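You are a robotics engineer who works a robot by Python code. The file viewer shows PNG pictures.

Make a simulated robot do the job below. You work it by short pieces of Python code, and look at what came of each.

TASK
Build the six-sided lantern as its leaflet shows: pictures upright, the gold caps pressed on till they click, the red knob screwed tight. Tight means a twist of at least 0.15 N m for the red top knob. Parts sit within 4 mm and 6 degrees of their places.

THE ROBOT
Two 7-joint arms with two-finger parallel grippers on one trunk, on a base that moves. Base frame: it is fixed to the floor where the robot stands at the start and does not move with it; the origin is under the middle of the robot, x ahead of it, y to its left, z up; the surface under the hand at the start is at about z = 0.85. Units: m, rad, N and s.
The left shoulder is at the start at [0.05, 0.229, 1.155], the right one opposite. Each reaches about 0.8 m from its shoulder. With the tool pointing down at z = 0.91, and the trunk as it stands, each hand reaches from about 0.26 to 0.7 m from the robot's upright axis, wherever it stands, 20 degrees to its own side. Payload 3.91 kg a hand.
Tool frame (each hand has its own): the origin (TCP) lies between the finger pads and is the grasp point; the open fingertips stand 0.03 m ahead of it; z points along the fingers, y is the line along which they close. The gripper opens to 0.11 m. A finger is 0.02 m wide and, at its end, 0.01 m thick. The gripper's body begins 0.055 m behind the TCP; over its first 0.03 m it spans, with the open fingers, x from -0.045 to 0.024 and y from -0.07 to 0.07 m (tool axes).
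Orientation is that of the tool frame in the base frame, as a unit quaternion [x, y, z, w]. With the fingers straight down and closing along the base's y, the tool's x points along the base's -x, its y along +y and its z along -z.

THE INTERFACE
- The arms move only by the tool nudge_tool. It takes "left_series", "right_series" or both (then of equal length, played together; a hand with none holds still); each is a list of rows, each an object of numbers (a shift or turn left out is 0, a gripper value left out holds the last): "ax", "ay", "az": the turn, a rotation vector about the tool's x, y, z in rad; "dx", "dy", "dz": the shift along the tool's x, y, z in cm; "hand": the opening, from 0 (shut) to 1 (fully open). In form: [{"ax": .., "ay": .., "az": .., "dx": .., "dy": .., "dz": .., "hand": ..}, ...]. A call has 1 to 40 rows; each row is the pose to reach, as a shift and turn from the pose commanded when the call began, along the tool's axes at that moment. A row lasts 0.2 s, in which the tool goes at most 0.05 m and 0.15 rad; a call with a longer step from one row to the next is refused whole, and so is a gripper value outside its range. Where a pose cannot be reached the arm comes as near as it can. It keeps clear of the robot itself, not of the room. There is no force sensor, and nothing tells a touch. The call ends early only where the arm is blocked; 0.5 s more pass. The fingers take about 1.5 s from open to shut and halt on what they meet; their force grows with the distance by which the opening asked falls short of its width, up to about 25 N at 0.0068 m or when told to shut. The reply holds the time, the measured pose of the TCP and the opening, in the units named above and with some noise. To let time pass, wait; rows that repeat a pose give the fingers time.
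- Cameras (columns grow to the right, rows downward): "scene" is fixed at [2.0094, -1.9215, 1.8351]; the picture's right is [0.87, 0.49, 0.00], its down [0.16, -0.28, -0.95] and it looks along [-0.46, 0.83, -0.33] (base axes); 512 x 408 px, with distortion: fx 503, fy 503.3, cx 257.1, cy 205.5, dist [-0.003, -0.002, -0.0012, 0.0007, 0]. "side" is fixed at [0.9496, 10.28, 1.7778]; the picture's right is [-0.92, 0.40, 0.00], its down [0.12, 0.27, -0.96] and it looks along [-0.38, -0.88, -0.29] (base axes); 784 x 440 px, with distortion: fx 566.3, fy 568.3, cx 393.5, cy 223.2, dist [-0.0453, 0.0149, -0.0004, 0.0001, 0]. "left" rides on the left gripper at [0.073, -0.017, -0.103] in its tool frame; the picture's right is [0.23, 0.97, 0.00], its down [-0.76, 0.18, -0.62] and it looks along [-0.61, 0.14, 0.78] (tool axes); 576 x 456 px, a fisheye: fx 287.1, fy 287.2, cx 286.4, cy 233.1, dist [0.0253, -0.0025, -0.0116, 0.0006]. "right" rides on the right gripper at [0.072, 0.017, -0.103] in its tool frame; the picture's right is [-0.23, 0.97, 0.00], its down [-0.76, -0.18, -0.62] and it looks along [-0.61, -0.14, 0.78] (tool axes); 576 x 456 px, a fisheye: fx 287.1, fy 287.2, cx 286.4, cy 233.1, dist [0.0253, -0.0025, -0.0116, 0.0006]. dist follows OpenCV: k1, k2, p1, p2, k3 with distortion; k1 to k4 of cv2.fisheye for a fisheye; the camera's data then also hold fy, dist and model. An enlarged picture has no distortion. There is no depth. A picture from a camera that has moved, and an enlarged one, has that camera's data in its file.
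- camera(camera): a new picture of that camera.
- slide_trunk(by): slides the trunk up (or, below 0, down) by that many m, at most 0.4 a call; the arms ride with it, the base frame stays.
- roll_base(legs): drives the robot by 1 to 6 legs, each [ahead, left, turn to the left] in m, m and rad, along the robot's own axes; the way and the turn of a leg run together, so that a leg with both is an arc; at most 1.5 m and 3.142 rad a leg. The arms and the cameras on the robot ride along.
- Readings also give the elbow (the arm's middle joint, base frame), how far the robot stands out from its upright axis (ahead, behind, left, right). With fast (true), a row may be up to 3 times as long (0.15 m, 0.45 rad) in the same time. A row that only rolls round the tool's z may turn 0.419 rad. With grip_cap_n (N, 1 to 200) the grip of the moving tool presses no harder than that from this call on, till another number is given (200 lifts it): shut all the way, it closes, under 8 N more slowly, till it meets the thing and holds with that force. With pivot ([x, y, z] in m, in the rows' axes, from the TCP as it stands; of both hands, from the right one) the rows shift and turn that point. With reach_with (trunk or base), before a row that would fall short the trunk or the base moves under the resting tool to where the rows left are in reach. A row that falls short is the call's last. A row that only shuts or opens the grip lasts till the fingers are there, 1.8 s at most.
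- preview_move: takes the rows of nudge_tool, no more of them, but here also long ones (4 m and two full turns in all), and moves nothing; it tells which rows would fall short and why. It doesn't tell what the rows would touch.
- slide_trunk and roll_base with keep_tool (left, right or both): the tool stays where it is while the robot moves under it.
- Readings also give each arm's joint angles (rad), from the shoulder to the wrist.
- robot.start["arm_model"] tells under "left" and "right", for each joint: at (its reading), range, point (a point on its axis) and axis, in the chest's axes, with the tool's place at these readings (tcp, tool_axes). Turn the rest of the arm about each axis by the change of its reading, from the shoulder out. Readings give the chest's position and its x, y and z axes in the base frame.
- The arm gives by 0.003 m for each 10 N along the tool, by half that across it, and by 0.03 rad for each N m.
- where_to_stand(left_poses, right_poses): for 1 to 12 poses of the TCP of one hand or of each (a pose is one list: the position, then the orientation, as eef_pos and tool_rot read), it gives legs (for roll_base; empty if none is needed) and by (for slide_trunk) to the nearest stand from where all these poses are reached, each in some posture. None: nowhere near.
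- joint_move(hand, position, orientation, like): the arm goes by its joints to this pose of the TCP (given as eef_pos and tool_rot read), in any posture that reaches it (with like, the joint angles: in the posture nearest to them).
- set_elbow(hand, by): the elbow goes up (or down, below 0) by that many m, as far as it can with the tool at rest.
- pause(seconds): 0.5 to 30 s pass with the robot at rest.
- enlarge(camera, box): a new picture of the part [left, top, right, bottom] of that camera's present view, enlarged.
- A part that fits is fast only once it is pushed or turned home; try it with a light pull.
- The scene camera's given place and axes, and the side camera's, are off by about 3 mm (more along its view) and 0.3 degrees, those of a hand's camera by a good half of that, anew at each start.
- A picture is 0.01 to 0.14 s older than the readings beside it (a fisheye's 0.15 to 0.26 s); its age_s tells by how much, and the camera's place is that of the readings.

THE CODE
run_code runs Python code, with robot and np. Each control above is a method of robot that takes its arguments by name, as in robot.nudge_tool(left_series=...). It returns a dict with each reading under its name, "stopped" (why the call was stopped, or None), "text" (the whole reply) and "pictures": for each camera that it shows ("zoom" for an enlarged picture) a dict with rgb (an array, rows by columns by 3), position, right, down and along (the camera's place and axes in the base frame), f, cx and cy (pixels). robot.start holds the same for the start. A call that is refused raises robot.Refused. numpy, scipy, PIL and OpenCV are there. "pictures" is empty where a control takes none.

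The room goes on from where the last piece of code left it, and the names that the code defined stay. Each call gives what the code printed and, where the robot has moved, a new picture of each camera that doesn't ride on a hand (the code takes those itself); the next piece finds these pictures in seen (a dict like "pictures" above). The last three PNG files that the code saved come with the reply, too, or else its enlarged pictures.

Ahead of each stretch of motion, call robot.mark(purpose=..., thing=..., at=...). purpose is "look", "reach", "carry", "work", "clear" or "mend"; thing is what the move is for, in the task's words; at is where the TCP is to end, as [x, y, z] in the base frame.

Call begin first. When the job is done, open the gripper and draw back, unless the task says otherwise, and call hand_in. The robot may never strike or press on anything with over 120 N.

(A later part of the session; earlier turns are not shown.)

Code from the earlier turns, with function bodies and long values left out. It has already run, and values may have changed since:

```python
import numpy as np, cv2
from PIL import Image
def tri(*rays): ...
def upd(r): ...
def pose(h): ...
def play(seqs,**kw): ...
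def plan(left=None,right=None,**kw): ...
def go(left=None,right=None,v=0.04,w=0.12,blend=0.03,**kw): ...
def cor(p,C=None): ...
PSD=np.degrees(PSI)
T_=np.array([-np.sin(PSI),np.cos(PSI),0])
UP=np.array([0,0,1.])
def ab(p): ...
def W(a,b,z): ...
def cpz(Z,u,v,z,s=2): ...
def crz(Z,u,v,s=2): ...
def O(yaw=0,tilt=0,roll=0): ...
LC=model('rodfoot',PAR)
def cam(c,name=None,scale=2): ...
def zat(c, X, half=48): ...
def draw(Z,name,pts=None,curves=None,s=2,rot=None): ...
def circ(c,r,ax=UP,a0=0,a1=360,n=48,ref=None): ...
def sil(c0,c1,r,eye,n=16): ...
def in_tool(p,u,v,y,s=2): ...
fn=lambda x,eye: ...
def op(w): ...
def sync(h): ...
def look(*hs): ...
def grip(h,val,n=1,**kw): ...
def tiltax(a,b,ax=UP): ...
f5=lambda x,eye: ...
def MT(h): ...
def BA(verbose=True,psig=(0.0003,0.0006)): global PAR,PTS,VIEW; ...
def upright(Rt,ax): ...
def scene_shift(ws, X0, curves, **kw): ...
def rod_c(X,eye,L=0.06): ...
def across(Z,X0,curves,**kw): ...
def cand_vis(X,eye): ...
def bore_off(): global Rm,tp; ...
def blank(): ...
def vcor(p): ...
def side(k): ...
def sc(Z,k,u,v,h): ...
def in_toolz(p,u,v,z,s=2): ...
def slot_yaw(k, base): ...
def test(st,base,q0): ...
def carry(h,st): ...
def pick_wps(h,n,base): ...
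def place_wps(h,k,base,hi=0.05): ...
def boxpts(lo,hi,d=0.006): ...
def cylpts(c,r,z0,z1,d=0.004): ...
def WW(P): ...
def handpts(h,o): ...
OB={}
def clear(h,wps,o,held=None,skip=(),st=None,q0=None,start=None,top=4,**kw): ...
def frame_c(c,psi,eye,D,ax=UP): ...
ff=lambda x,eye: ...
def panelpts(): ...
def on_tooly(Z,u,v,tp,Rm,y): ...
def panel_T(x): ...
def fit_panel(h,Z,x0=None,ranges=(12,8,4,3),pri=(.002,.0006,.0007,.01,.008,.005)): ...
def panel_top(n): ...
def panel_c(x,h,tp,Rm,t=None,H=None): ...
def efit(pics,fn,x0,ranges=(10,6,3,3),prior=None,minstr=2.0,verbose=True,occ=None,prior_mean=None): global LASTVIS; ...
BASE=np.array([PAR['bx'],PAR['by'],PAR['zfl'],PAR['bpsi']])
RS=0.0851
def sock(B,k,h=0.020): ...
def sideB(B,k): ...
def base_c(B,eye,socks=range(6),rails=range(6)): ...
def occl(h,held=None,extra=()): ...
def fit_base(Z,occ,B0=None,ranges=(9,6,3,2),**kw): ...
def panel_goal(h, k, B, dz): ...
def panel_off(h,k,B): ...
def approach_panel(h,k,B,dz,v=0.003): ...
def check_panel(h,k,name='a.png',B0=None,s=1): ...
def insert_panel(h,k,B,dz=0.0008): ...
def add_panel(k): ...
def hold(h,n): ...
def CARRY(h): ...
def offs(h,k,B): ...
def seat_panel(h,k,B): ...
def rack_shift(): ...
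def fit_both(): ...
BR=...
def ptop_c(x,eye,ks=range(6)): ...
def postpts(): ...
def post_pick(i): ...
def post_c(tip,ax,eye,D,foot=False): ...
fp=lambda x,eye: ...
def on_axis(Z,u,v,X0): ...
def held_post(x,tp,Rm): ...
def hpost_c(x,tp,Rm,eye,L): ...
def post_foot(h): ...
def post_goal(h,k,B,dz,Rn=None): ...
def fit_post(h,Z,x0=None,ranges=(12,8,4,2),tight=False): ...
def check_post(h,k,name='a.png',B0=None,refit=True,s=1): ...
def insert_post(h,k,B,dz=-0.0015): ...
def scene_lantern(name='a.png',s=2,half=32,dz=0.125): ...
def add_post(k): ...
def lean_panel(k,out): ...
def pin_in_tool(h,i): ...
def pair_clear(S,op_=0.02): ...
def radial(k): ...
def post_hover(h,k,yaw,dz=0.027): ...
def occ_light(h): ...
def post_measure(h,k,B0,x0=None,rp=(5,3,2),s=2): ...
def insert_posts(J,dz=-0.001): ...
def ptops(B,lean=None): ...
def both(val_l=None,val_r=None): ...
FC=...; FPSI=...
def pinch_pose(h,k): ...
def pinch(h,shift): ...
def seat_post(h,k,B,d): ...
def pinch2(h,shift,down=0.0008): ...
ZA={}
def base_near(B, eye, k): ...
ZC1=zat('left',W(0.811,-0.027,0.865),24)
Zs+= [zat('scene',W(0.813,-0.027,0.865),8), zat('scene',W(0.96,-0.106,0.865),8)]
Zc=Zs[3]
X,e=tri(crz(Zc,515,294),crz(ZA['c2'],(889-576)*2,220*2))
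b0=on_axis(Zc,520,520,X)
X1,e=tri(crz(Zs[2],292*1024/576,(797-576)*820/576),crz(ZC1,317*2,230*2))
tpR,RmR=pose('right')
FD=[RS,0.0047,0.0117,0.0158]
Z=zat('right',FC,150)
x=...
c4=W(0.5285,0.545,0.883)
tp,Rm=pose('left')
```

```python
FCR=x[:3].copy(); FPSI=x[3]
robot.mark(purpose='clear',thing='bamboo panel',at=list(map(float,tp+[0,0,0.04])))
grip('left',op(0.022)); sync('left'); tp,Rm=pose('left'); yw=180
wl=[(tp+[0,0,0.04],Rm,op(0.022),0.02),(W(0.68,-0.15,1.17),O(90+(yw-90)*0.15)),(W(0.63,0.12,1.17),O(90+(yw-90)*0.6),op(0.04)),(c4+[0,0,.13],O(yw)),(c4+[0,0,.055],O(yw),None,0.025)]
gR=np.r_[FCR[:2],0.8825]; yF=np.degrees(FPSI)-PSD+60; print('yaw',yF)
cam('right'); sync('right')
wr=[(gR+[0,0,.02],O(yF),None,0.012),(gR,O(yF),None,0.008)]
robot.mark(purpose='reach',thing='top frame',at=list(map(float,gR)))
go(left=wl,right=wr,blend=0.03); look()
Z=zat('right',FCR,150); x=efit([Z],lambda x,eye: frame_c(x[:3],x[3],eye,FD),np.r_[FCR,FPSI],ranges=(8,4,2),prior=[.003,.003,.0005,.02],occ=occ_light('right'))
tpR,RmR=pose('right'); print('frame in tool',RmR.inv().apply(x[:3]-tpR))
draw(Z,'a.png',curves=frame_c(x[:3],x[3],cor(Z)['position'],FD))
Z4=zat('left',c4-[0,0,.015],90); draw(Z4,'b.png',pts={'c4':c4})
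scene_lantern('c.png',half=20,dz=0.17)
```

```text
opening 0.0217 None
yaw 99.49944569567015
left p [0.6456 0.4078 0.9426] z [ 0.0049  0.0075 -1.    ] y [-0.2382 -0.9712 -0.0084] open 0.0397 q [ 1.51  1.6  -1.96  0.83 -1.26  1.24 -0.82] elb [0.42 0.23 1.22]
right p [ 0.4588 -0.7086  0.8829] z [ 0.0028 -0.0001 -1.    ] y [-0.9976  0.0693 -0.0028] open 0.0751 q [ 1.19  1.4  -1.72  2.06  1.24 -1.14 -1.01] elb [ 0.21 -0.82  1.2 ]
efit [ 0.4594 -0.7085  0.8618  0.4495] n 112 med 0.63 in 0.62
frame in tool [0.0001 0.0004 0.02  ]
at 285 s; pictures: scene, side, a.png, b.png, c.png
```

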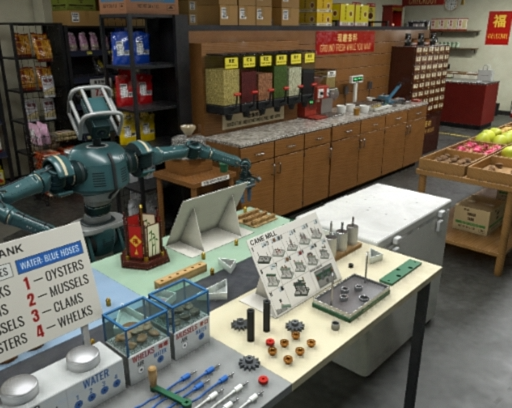

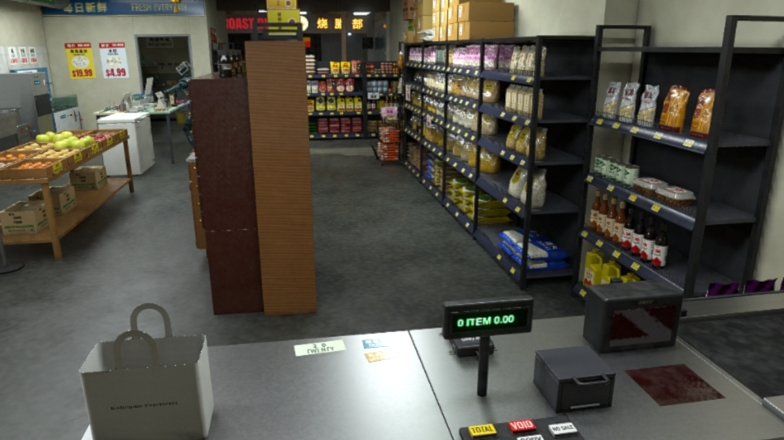

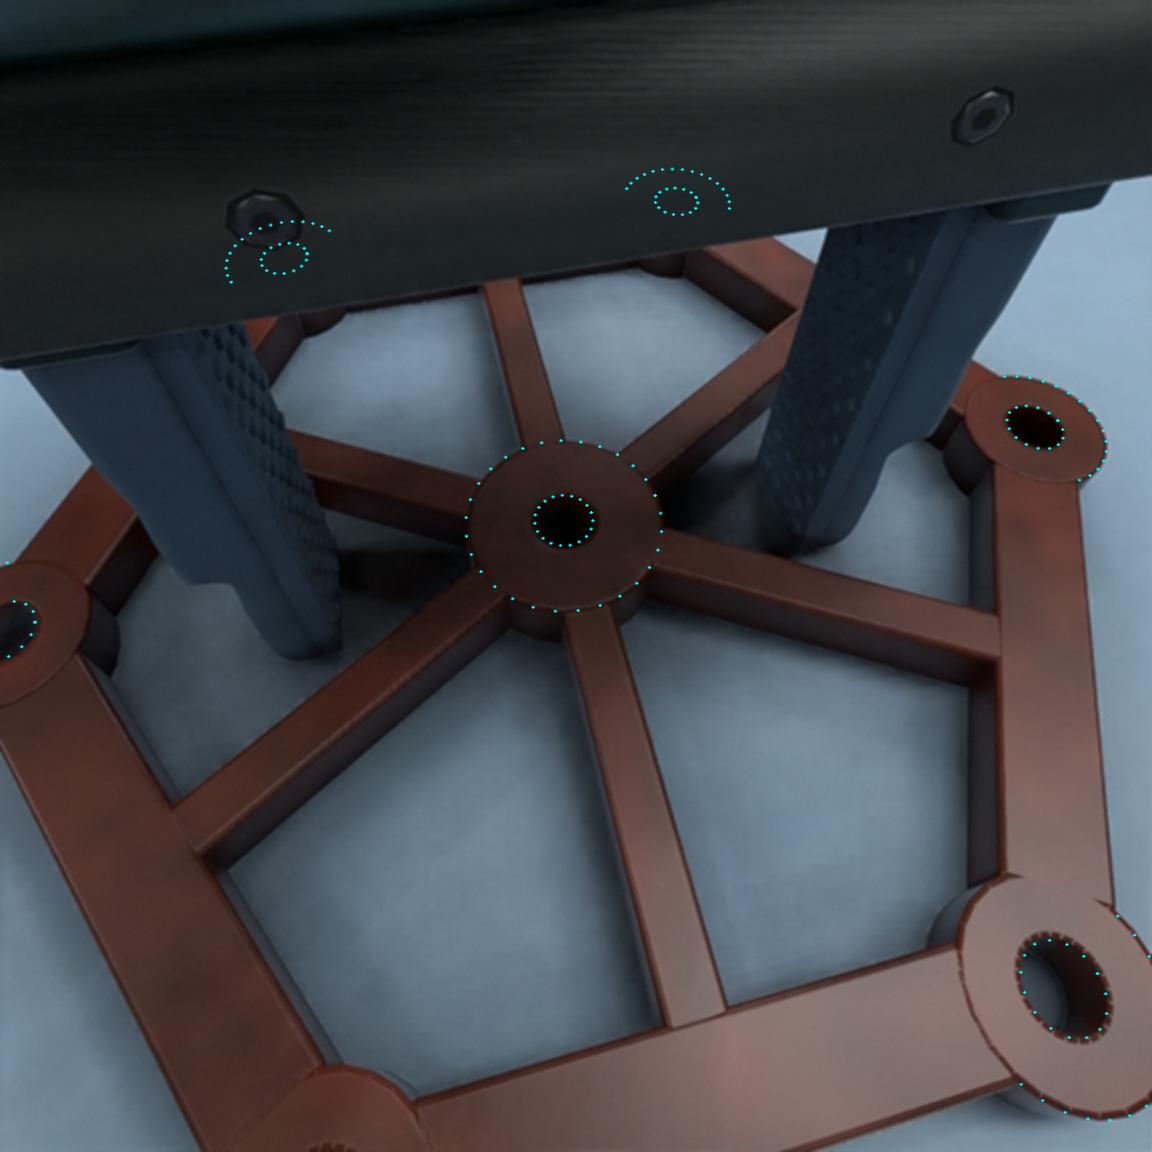

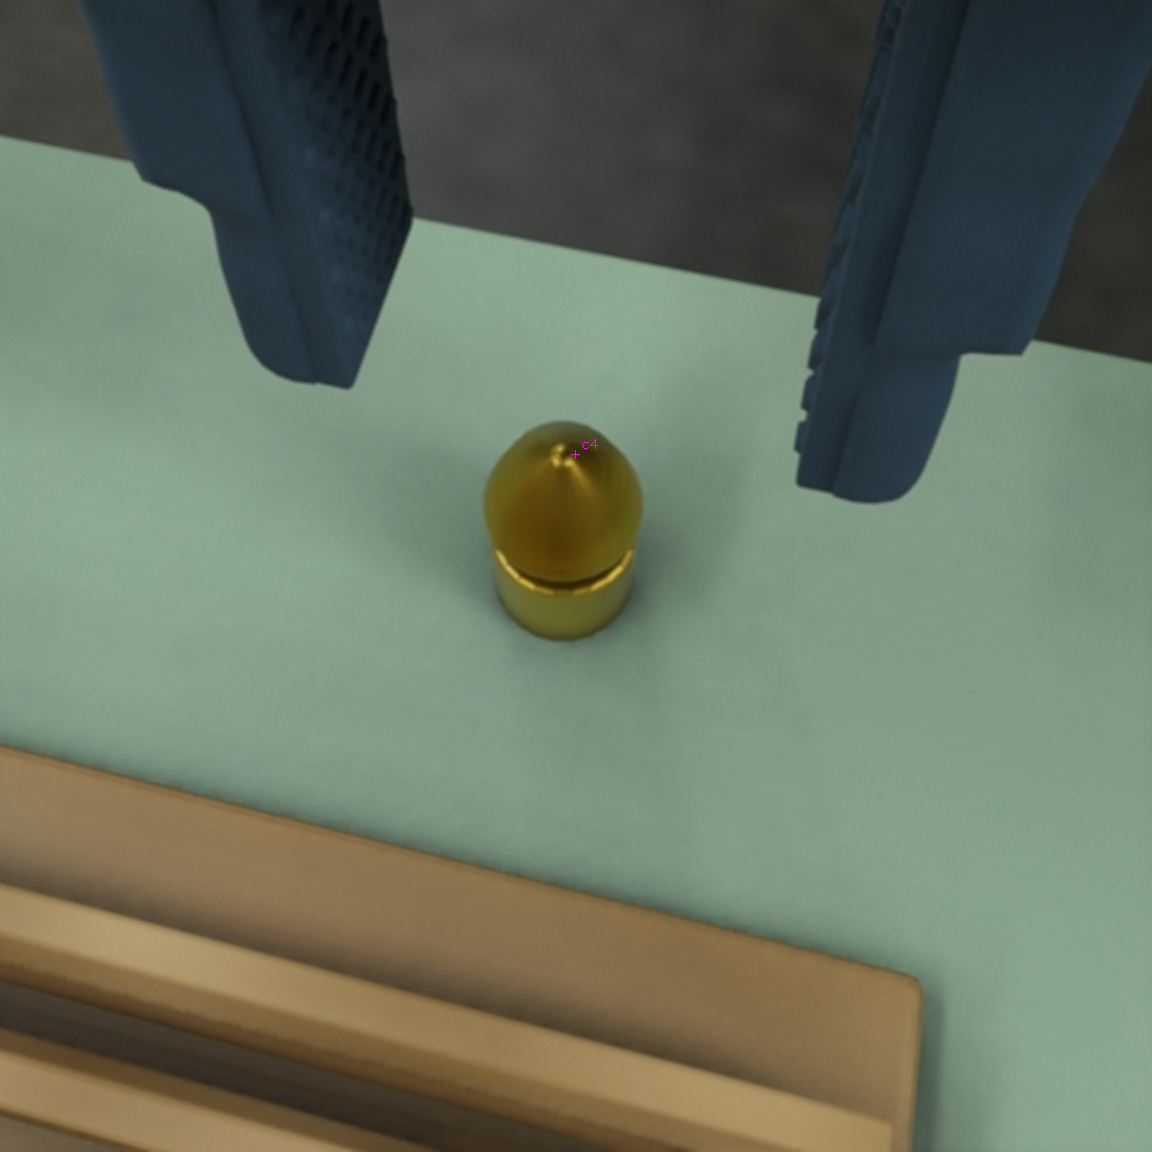

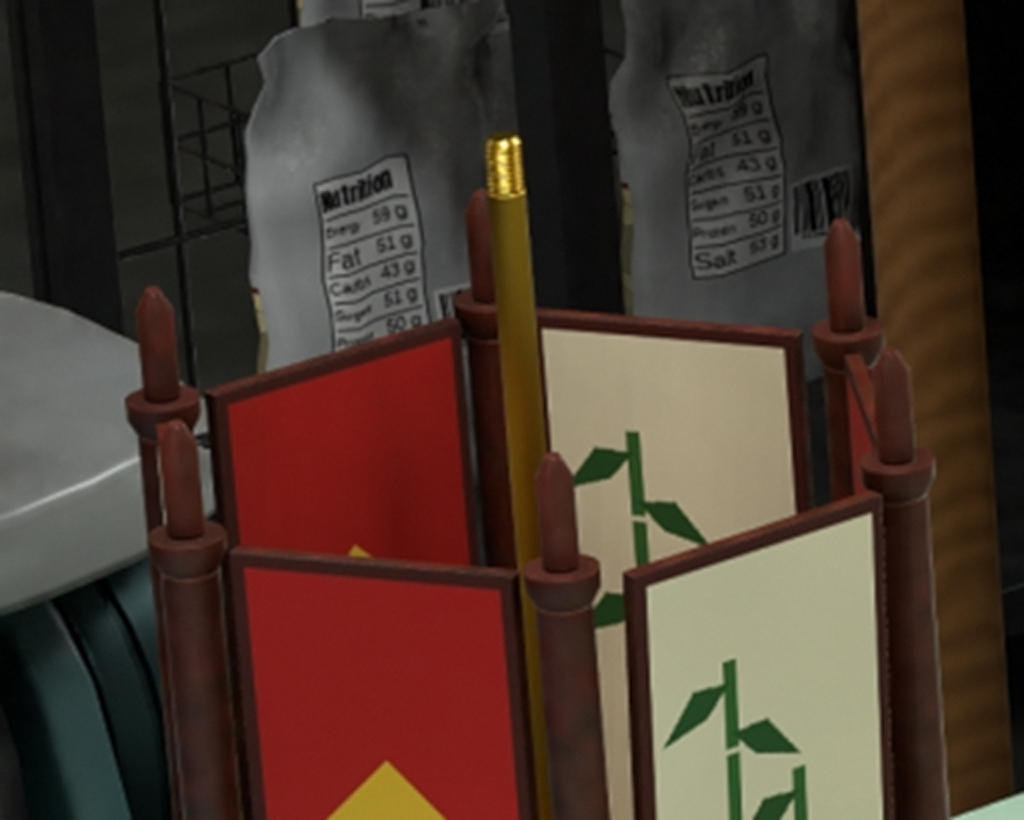

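```python
cam('scene'); Zs_=zat('scene',LC+[0,0,0.18],16)
def pin_c(k,B,eye,dxy=(0,0)):
    c=sock(B,k)*[1,1,0]+np.r_[dxy,0]
    return sil(c+[0,0,1.049],c+[0,0,1.062],.004,eye,8)
pts={k:v for k,v in ptops(BASE).items()}
pts.update({'p%d'%k:sock(BASE,k)*[1,1,0]+[0,0,1.0707] for k in range(6)}); pts['rod']=np.r_[BASE[:2],1.1114]
pts.update({'L'+k:v for k,v in ptops(BASE,[.0087]*6).items() if k[0]=='5'})
draw(Zs_,'a.png',pts=pts,s=2);
```

```text
at 285 s; pictures: a.png
```

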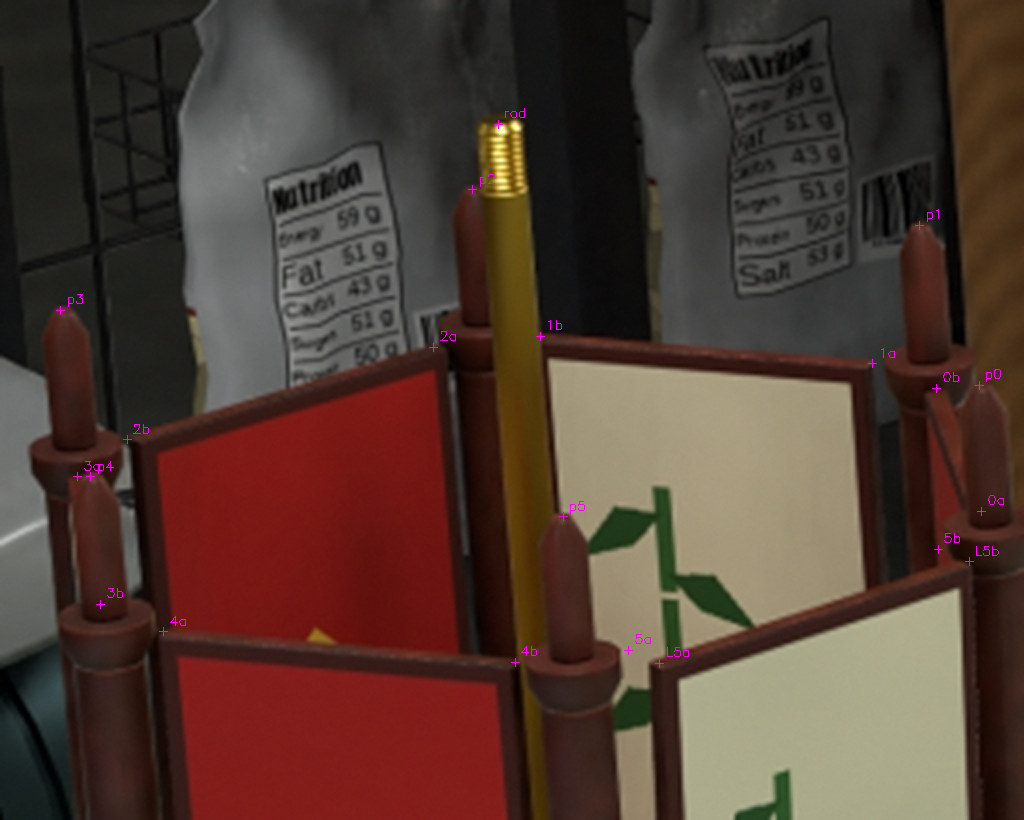

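```python
CAPD=dict(r=0.00875,h=0.014,rb=0.00925,hb=0.0205,H=0.034)
def cap_c(b,ax,eye,parts=('bot','side','bulb')):
    # b: centre of the cap's bottom
    ax=np.array(ax,float); L=[]
    if 'bot' in parts: L.append(circ(b,CAPD['r'],ax,-78,78,22,ref=eye-b))
    if 'side' in parts: L+=sil(b+ax*.001,b+ax*.009,CAPD['r'],eye,6)
    if 'bulb' in parts:
        c=b+ax*CAPD['hb']; L+=[circ(c,CAPD['rb'],ax,65,125,8,ref=eye-b),circ(c,CAPD['rb'],ax,-125,-65,8,ref=eye-b)]
    return L
def cap_on_table(h,X,half=45,ranges=(25,14,7,3,2),s=2,name='a.png'):
    Z=zat(h,np.r_[X[:2],0.865],half)
    x=efit([Z],lambda x,eye: cap_c(x,UP,eye),np.r_[X[:2],0.8505],ranges=ranges,prior=[.005,.005,.0006])
    im=draw(Z,name,curves=cap_c(x,UP,cor(Z)['position']),pts={'':x+[0,0,CAPD['H']]},s=s); tp,Rm=pose(h); print(h,'cap',np.round(ab(x),4),'in tool mm',np.round(Rm.inv().apply(x-tp)*1000,1)); return x,im
x4,_=cap_on_table('left',c4)
lean_panel(5,0.0087)
tpR,RmR=pose('right'); pp,Rp=pinch_pose('right',5)
wr=[(tpR+[0,0,0.04],RmR,None,0.02),(W(0.68,-0.45,1.10),O(93),op(0.032)),(pp+[0,0,0.066]-0.07*T_,Rp),(pp+[0,0,0.062],Rp),(pp+[0,0,0.03],Rp,None,0.015)]
q=clear('right',wr+[(pp,Rp)],0.075,top=8,blend=0.02)
```

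```text
efit [0.6426 0.4036 0.8509] n 50 med 0.84 in 0.68
left cap [0.5295 0.5436 0.8509] in tool mm [-2.3  4.3 91.7]
rows 19 ik err 0.0001 margin 0.28 q [ 1.57  0.26 -1.53  1.7   1.58 -1.61 -0.14] hand-table 3mm@0 hand-L_p5 6mm@17 hand-rod 13mm@18 hand-L_post5 23mm@14 hand-frame 24mm@0 hand-L_post0 27mm@18 hand-L_p0 36mm@18 hand-L_p4 36mm@18
at 285 s; pictures: a.png
```

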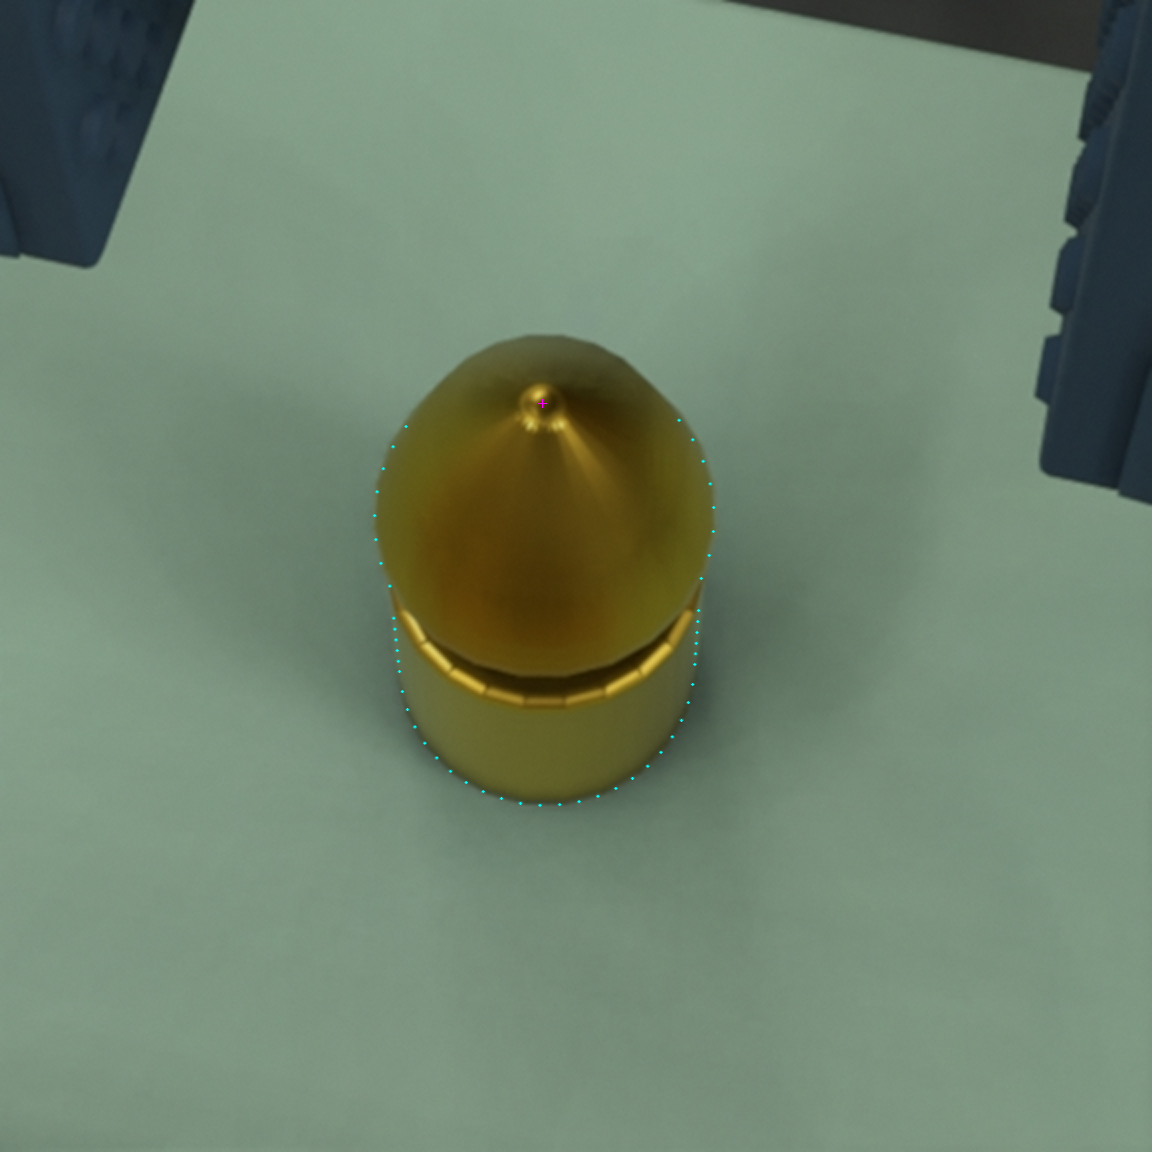

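```python
g4=x4+[0,0,0.0336]
robot.mark(purpose='mend',thing='bamboo panel',at=list(map(float,pp)))
go(left=[(g4+[0,0,.03],O(180),None,0.012),(g4,O(180),None,0.01)],right=wr,blend=0.02); look()
x4b,im4=cap_on_table('left',x4,half=60,ranges=(12,6,3,2),s=1,name=None)
tp,Rm=pose('right'); Z=zat('right',pp-[0,0,0.03],110)
B=fit_base(Z,occ_light('right'),BR); cc,al,nv=sideB(B,5); print('tcp out',(tp-cc)@nv,'along',(tp-cc)@al)
draw(Z,'a.png',pts={k:v for k,v in ptops(B).items() if k[0] in '045'},s=2); Image.fromarray(im4).save('b.png')
```

```text
left p [0.6421 0.4047 0.8855] z [-0.0018  0.0022 -1.    ] y [-0.2324 -0.9726 -0.0018] open 0.0397 q [ 1.28  1.47 -2.09  0.72 -0.93  1.06 -0.92] elb [0.45 0.22 1.21]
right p [ 0.6296 -0.3703  1.0858] z [-0.0028  0.0003 -1.    ] y [-0.9728  0.2317  0.0028] open 0.0326 q [ 1.61  0.26 -1.49  1.69  1.62 -1.66 -0.15] elb [ 0.5  -0.64  1.25]
efit [0.6416 0.4033 0.851 ] n 50 med 0.74 in 0.70
left cap [0.5286 0.5431 0.851 ] in tool mm [ 0.3 -0.2 33.7]
efit [ 0.5577 -0.3516  0.8783 -0.2362] n 76 med 0.45 in 0.83
tcp out 0.001348572361519646 along -0.000585813873549871
at 290 s; pictures: scene, side, a.png, b.png
```

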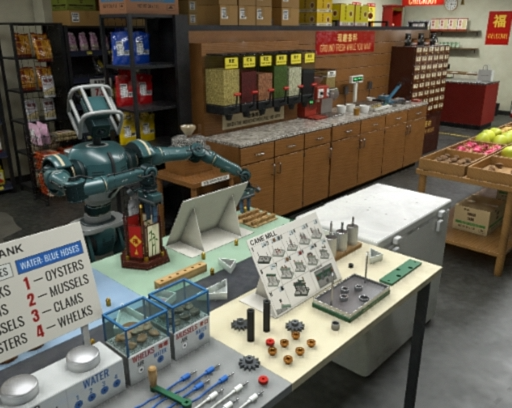

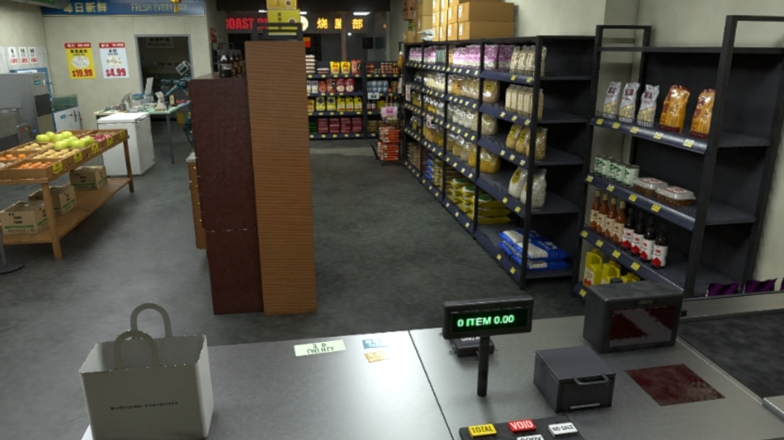

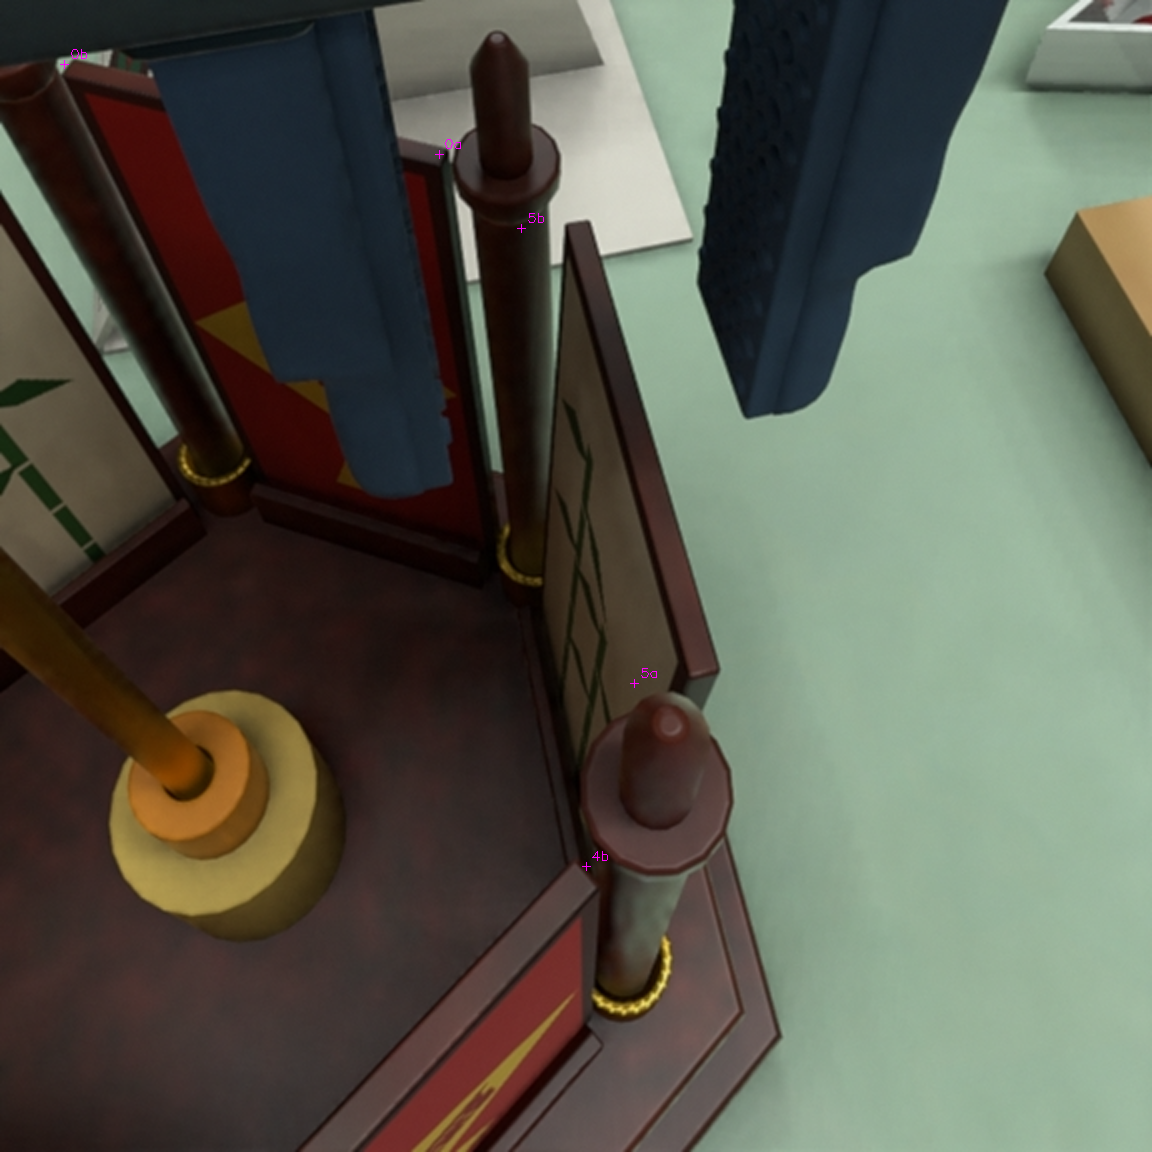

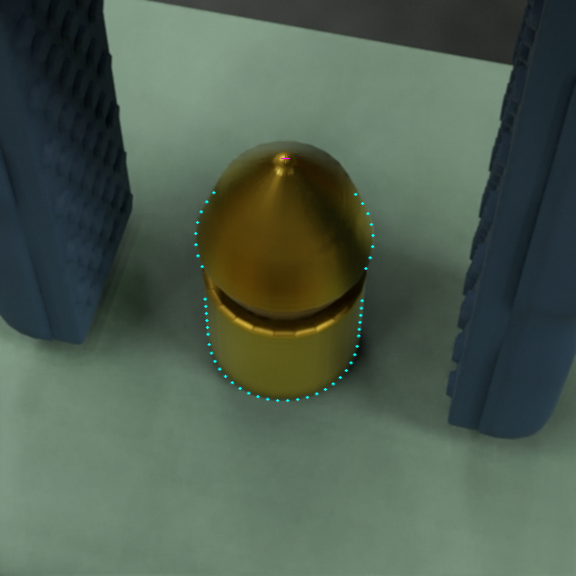

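```python
mid=(cpz(Z,508,163,1.0467)+cpz(Z,657,790,1.0467))/2
print('collar line vs B',(mid-cc)@nv,'tcp vs collars',(tp-mid)@nv,'panel top',[(cpz(Z,*uv,1.0433)-mid)@nv for uv in [(577,223),(702,675)]])
ref=(mid+cc)/2
tgt=tp-nv*((tp-ref)@nv+0.0008); tgt[2]=1.056
tl,Rl=pose('left')
S=plan(right=[(tgt,Rp)],v=0.015)
robot.mark(purpose='mend',thing='bamboo panel',at=list(map(float,tgt)))
play(S); look()
tp,Rm=pose('right'); Z=zat('right',pp-[0,0,0.03],110); draw(Z,'a.png',pts={k:v for k,v in ptops(B).items() if k[0] in '045'},s=2)
```

```text
collar line vs B -0.00029030081466978184 tcp vs collars 0.001638873176189428 panel top [np.float64(0.00829125077534223), np.float64(0.007916263484167135)]
right p [ 0.6288 -0.3705  1.0546] z [-0.0032 -0.0025 -1.    ] y [-0.9704  0.2414  0.0025] open 0.0326 q [ 1.57  0.26 -1.54  1.7   1.57 -1.6  -0.13] elb [ 0.5  -0.64  1.24]
at 292 s; pictures: scene, side, a.png
```

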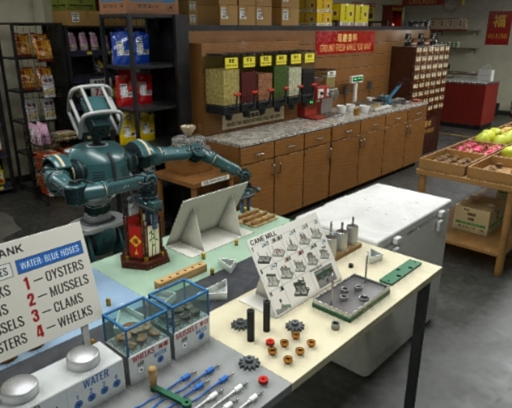

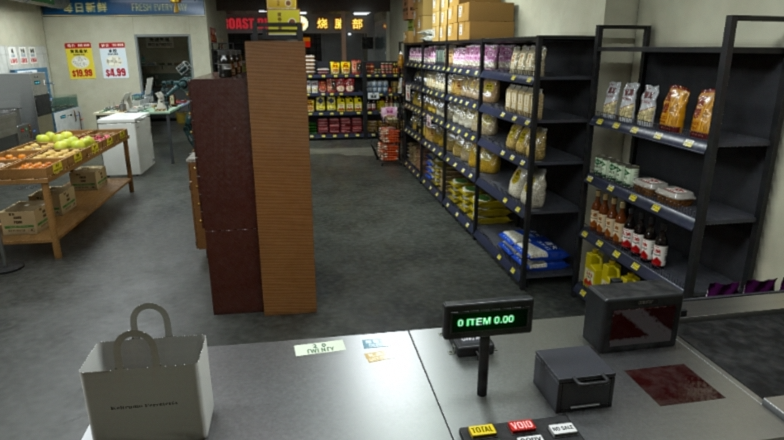

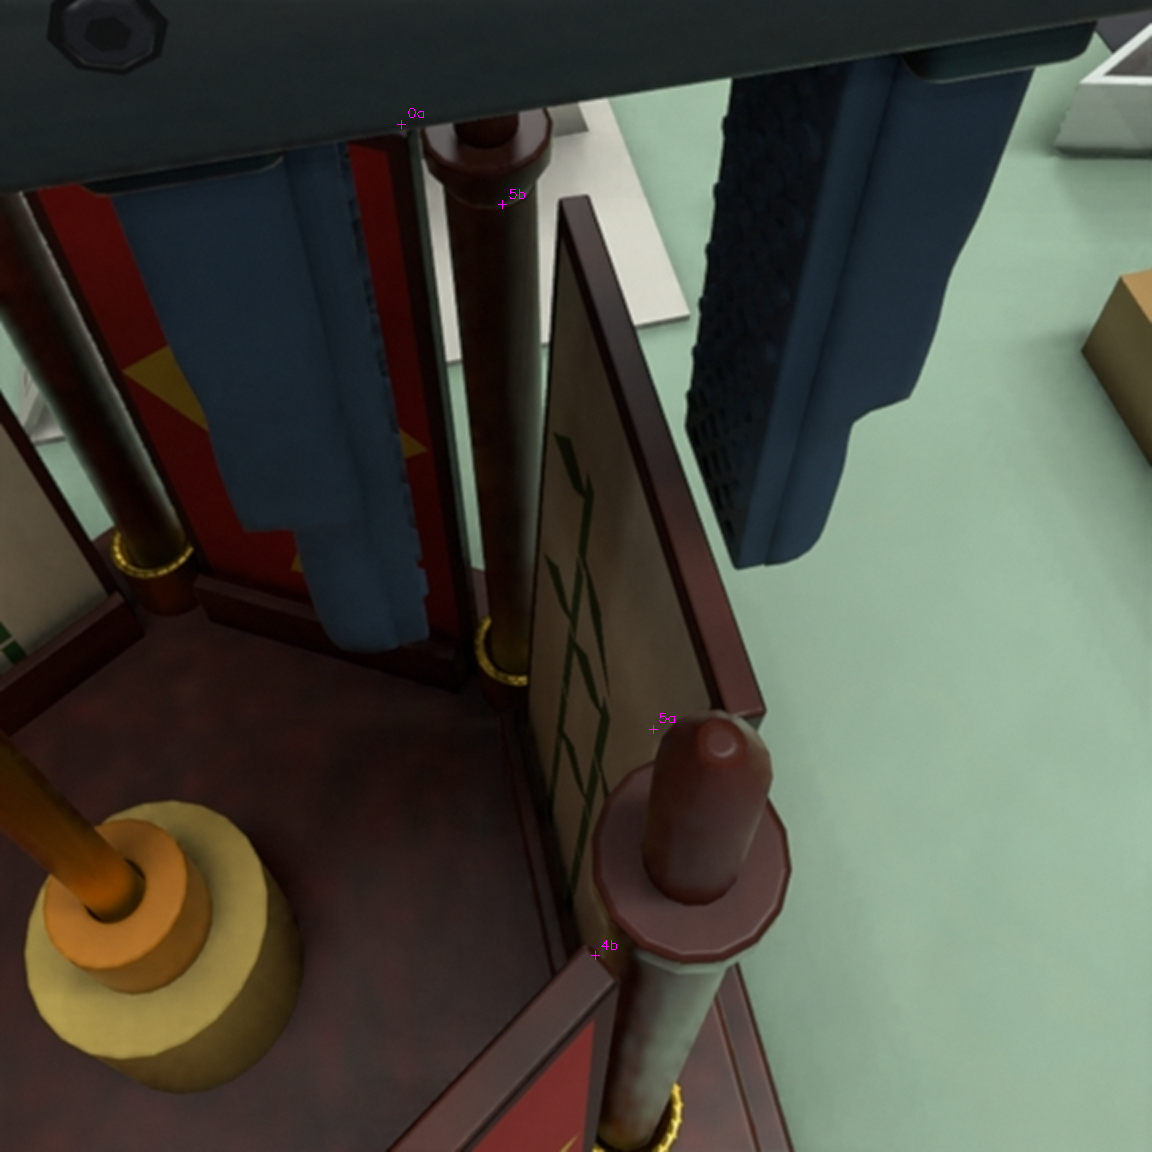

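```python
mid=(cpz(Z,487,131,1.0467)+cpz(Z,691,860,1.0467))/2
e=(tp-mid)@nv; pt=[(cpz(Z,*uv,1.0433)-mid)@nv for uv in [(574,198),(745,717)]]; print('tcp vs collars',e,'panel',pt)
shift=-nv*np.clip(e+0.0008,-.0015,.0015)
d=Rm.inv().apply(shift)*100; row=dict(dx=float(d[0]),dy=float(d[1]),dz=float(d[2])); row2=dict(row,dz=row['dz']+0.08)
r=upd(robot.nudge_tool(right_series=[dict(row,hand=op(0.022)),dict(row,hand=op(0.002)),dict(row2),dict(row2),dict(row2,hand=op(0.0068))],left_series=[{'hand':op(0.03)},{'hand':0.0},{},{},{}])); print(r['right_opening'],r['left_opening'],r['stopped']); look()
tp,Rm=pose('right'); Z=zat('right',pp-[0,0,0.03],110); draw(Z,'a.png',s=2)
Z4=zat('left',x4b+[0,0,.015],60); draw(Z4,'b.png',curves=cap_c(x4b,UP,cor(Z4)['position']),s=1)
cam('scene'); Zs_=zat('scene',LC+[0,0,0.18],16); draw(Zs_,'c.png',pts=pts,s=2);
```

```text
tcp vs collars -0.0003100331816173062 panel [np.float64(0.00856657918681412), np.float64(0.008300903261787167)]
0.0057 0.0171 None
at 294 s; pictures: scene, side, a.png, b.png, c.png
```

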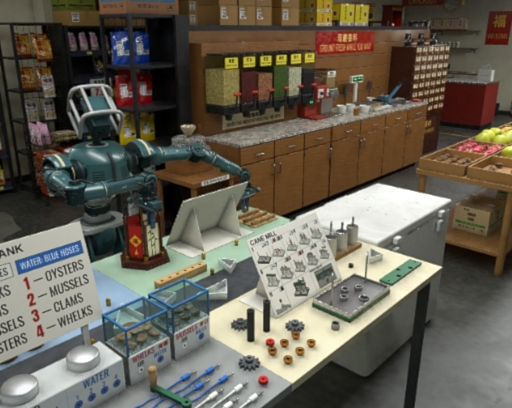

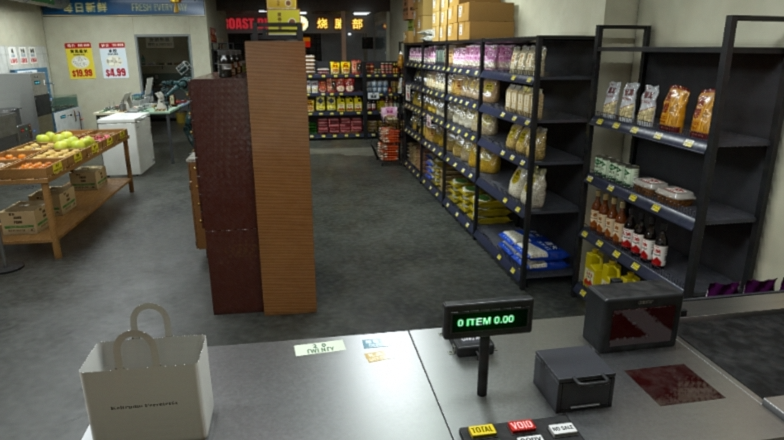

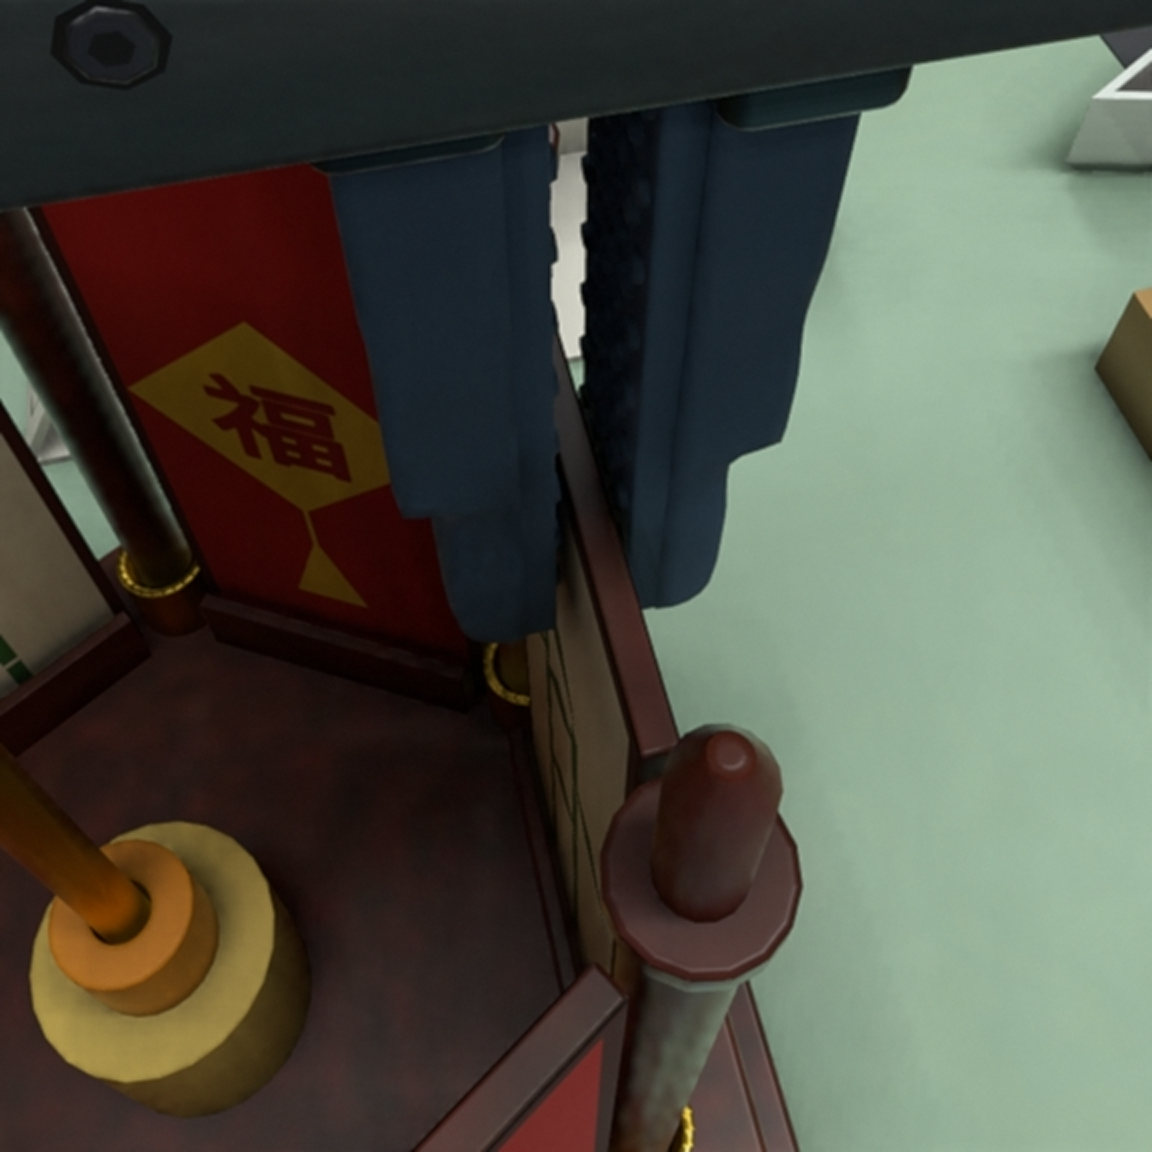

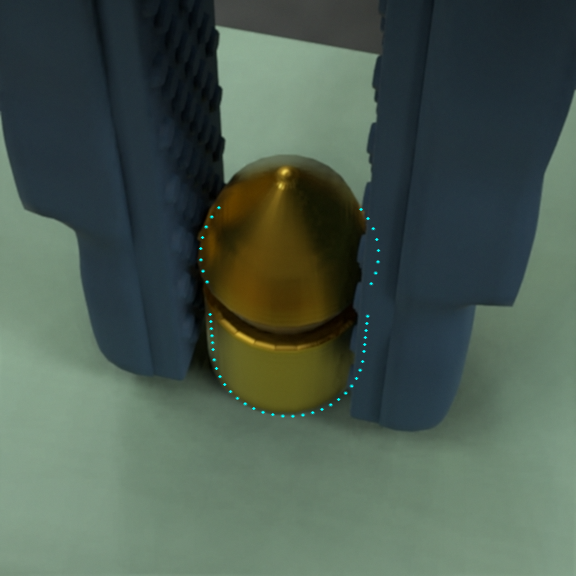

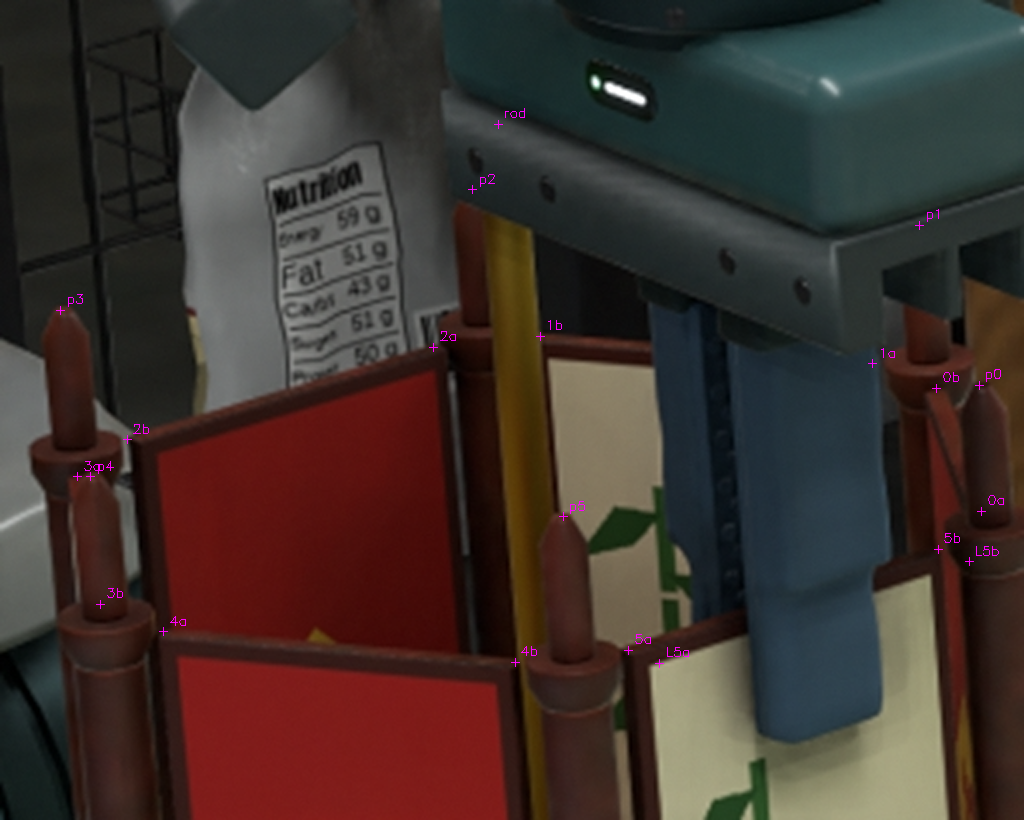

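```python
print('panel in tool',Rm.inv().apply(cpz(Z,660,752,1.0433)-tp))
robot.mark(purpose='clear',thing='bamboo panel',at=list(map(float,tp+[0,0,.04])))
r=upd(robot.nudge_tool(right_series=[{'hand':op(0.0105)},{},{},{'hand':op(0.022)}])); look()
cam('scene'); Zs_=zat('scene',LC+[0,0,0.18],16); draw(Zs_,'c.png',pts=pts,s=2);
```

```text
panel in tool [ 0.0317 -0.0004  0.0099]
at 296 s; pictures: scene, side, c.png
```

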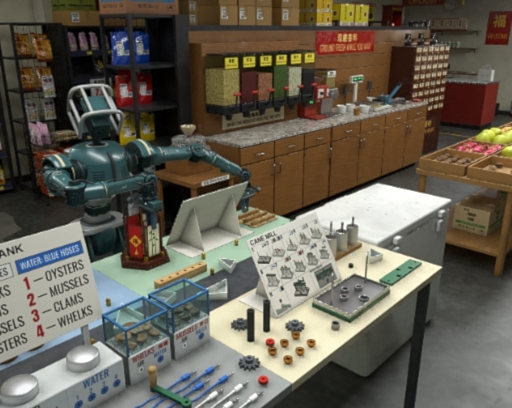

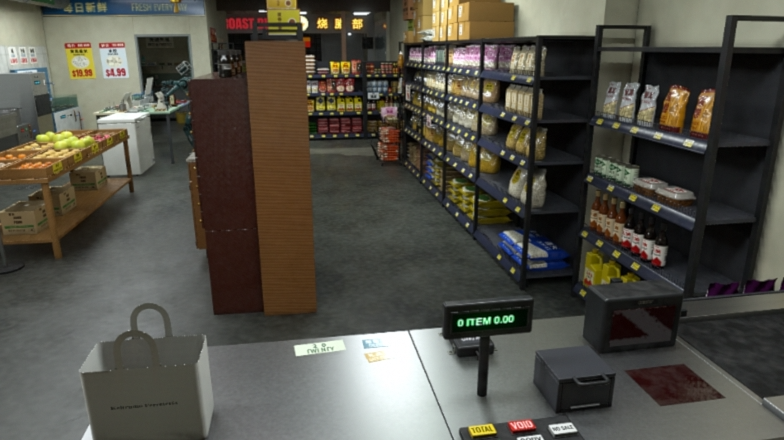

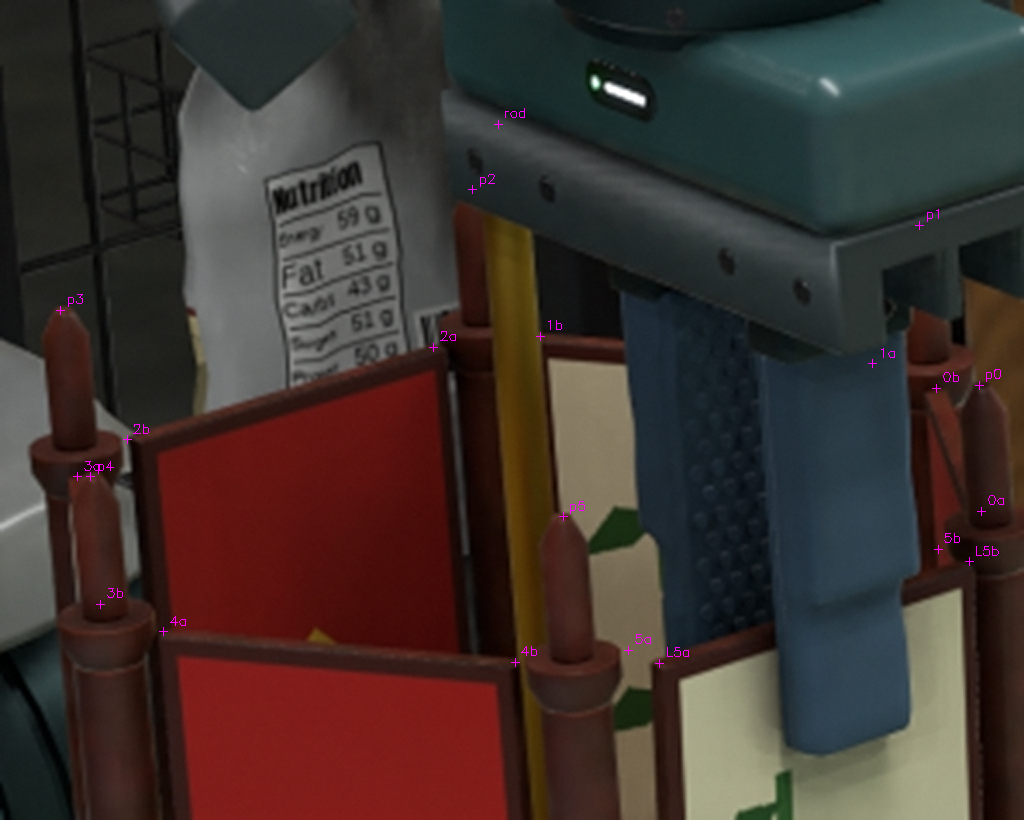

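```python
tp,Rm=pose('right')
shift=-nv*0.0015+[0,0,0.0008]
d=Rm.inv().apply(shift)*100; row=dict(dx=float(d[0]),dy=float(d[1]),dz=float(d[2])); row2=dict(row,dz=row['dz']+0.08)
robot.mark(purpose='mend',thing='bamboo panel',at=list(map(float,tp+shift)))
r=upd(robot.nudge_tool(right_series=[dict(row),dict(row,hand=op(0.002)),dict(row2),dict(row2),dict(row2,hand=op(0.0068)),dict(row2),dict(row2,hand=op(0.022))])); print(r['right_opening'],r['stopped']); look()
tp,Rm=pose('right'); Z=zat('right',pp-[0,0,0.03],110); draw(Z,'a.png',s=2)
cam('scene'); Zs_=zat('scene',LC+[0,0,0.18],16); draw(Zs_,'c.png',pts=pts,s=2);
```

```text
0.0218 None
at 299 s; pictures: scene, side, a.png, c.png
```

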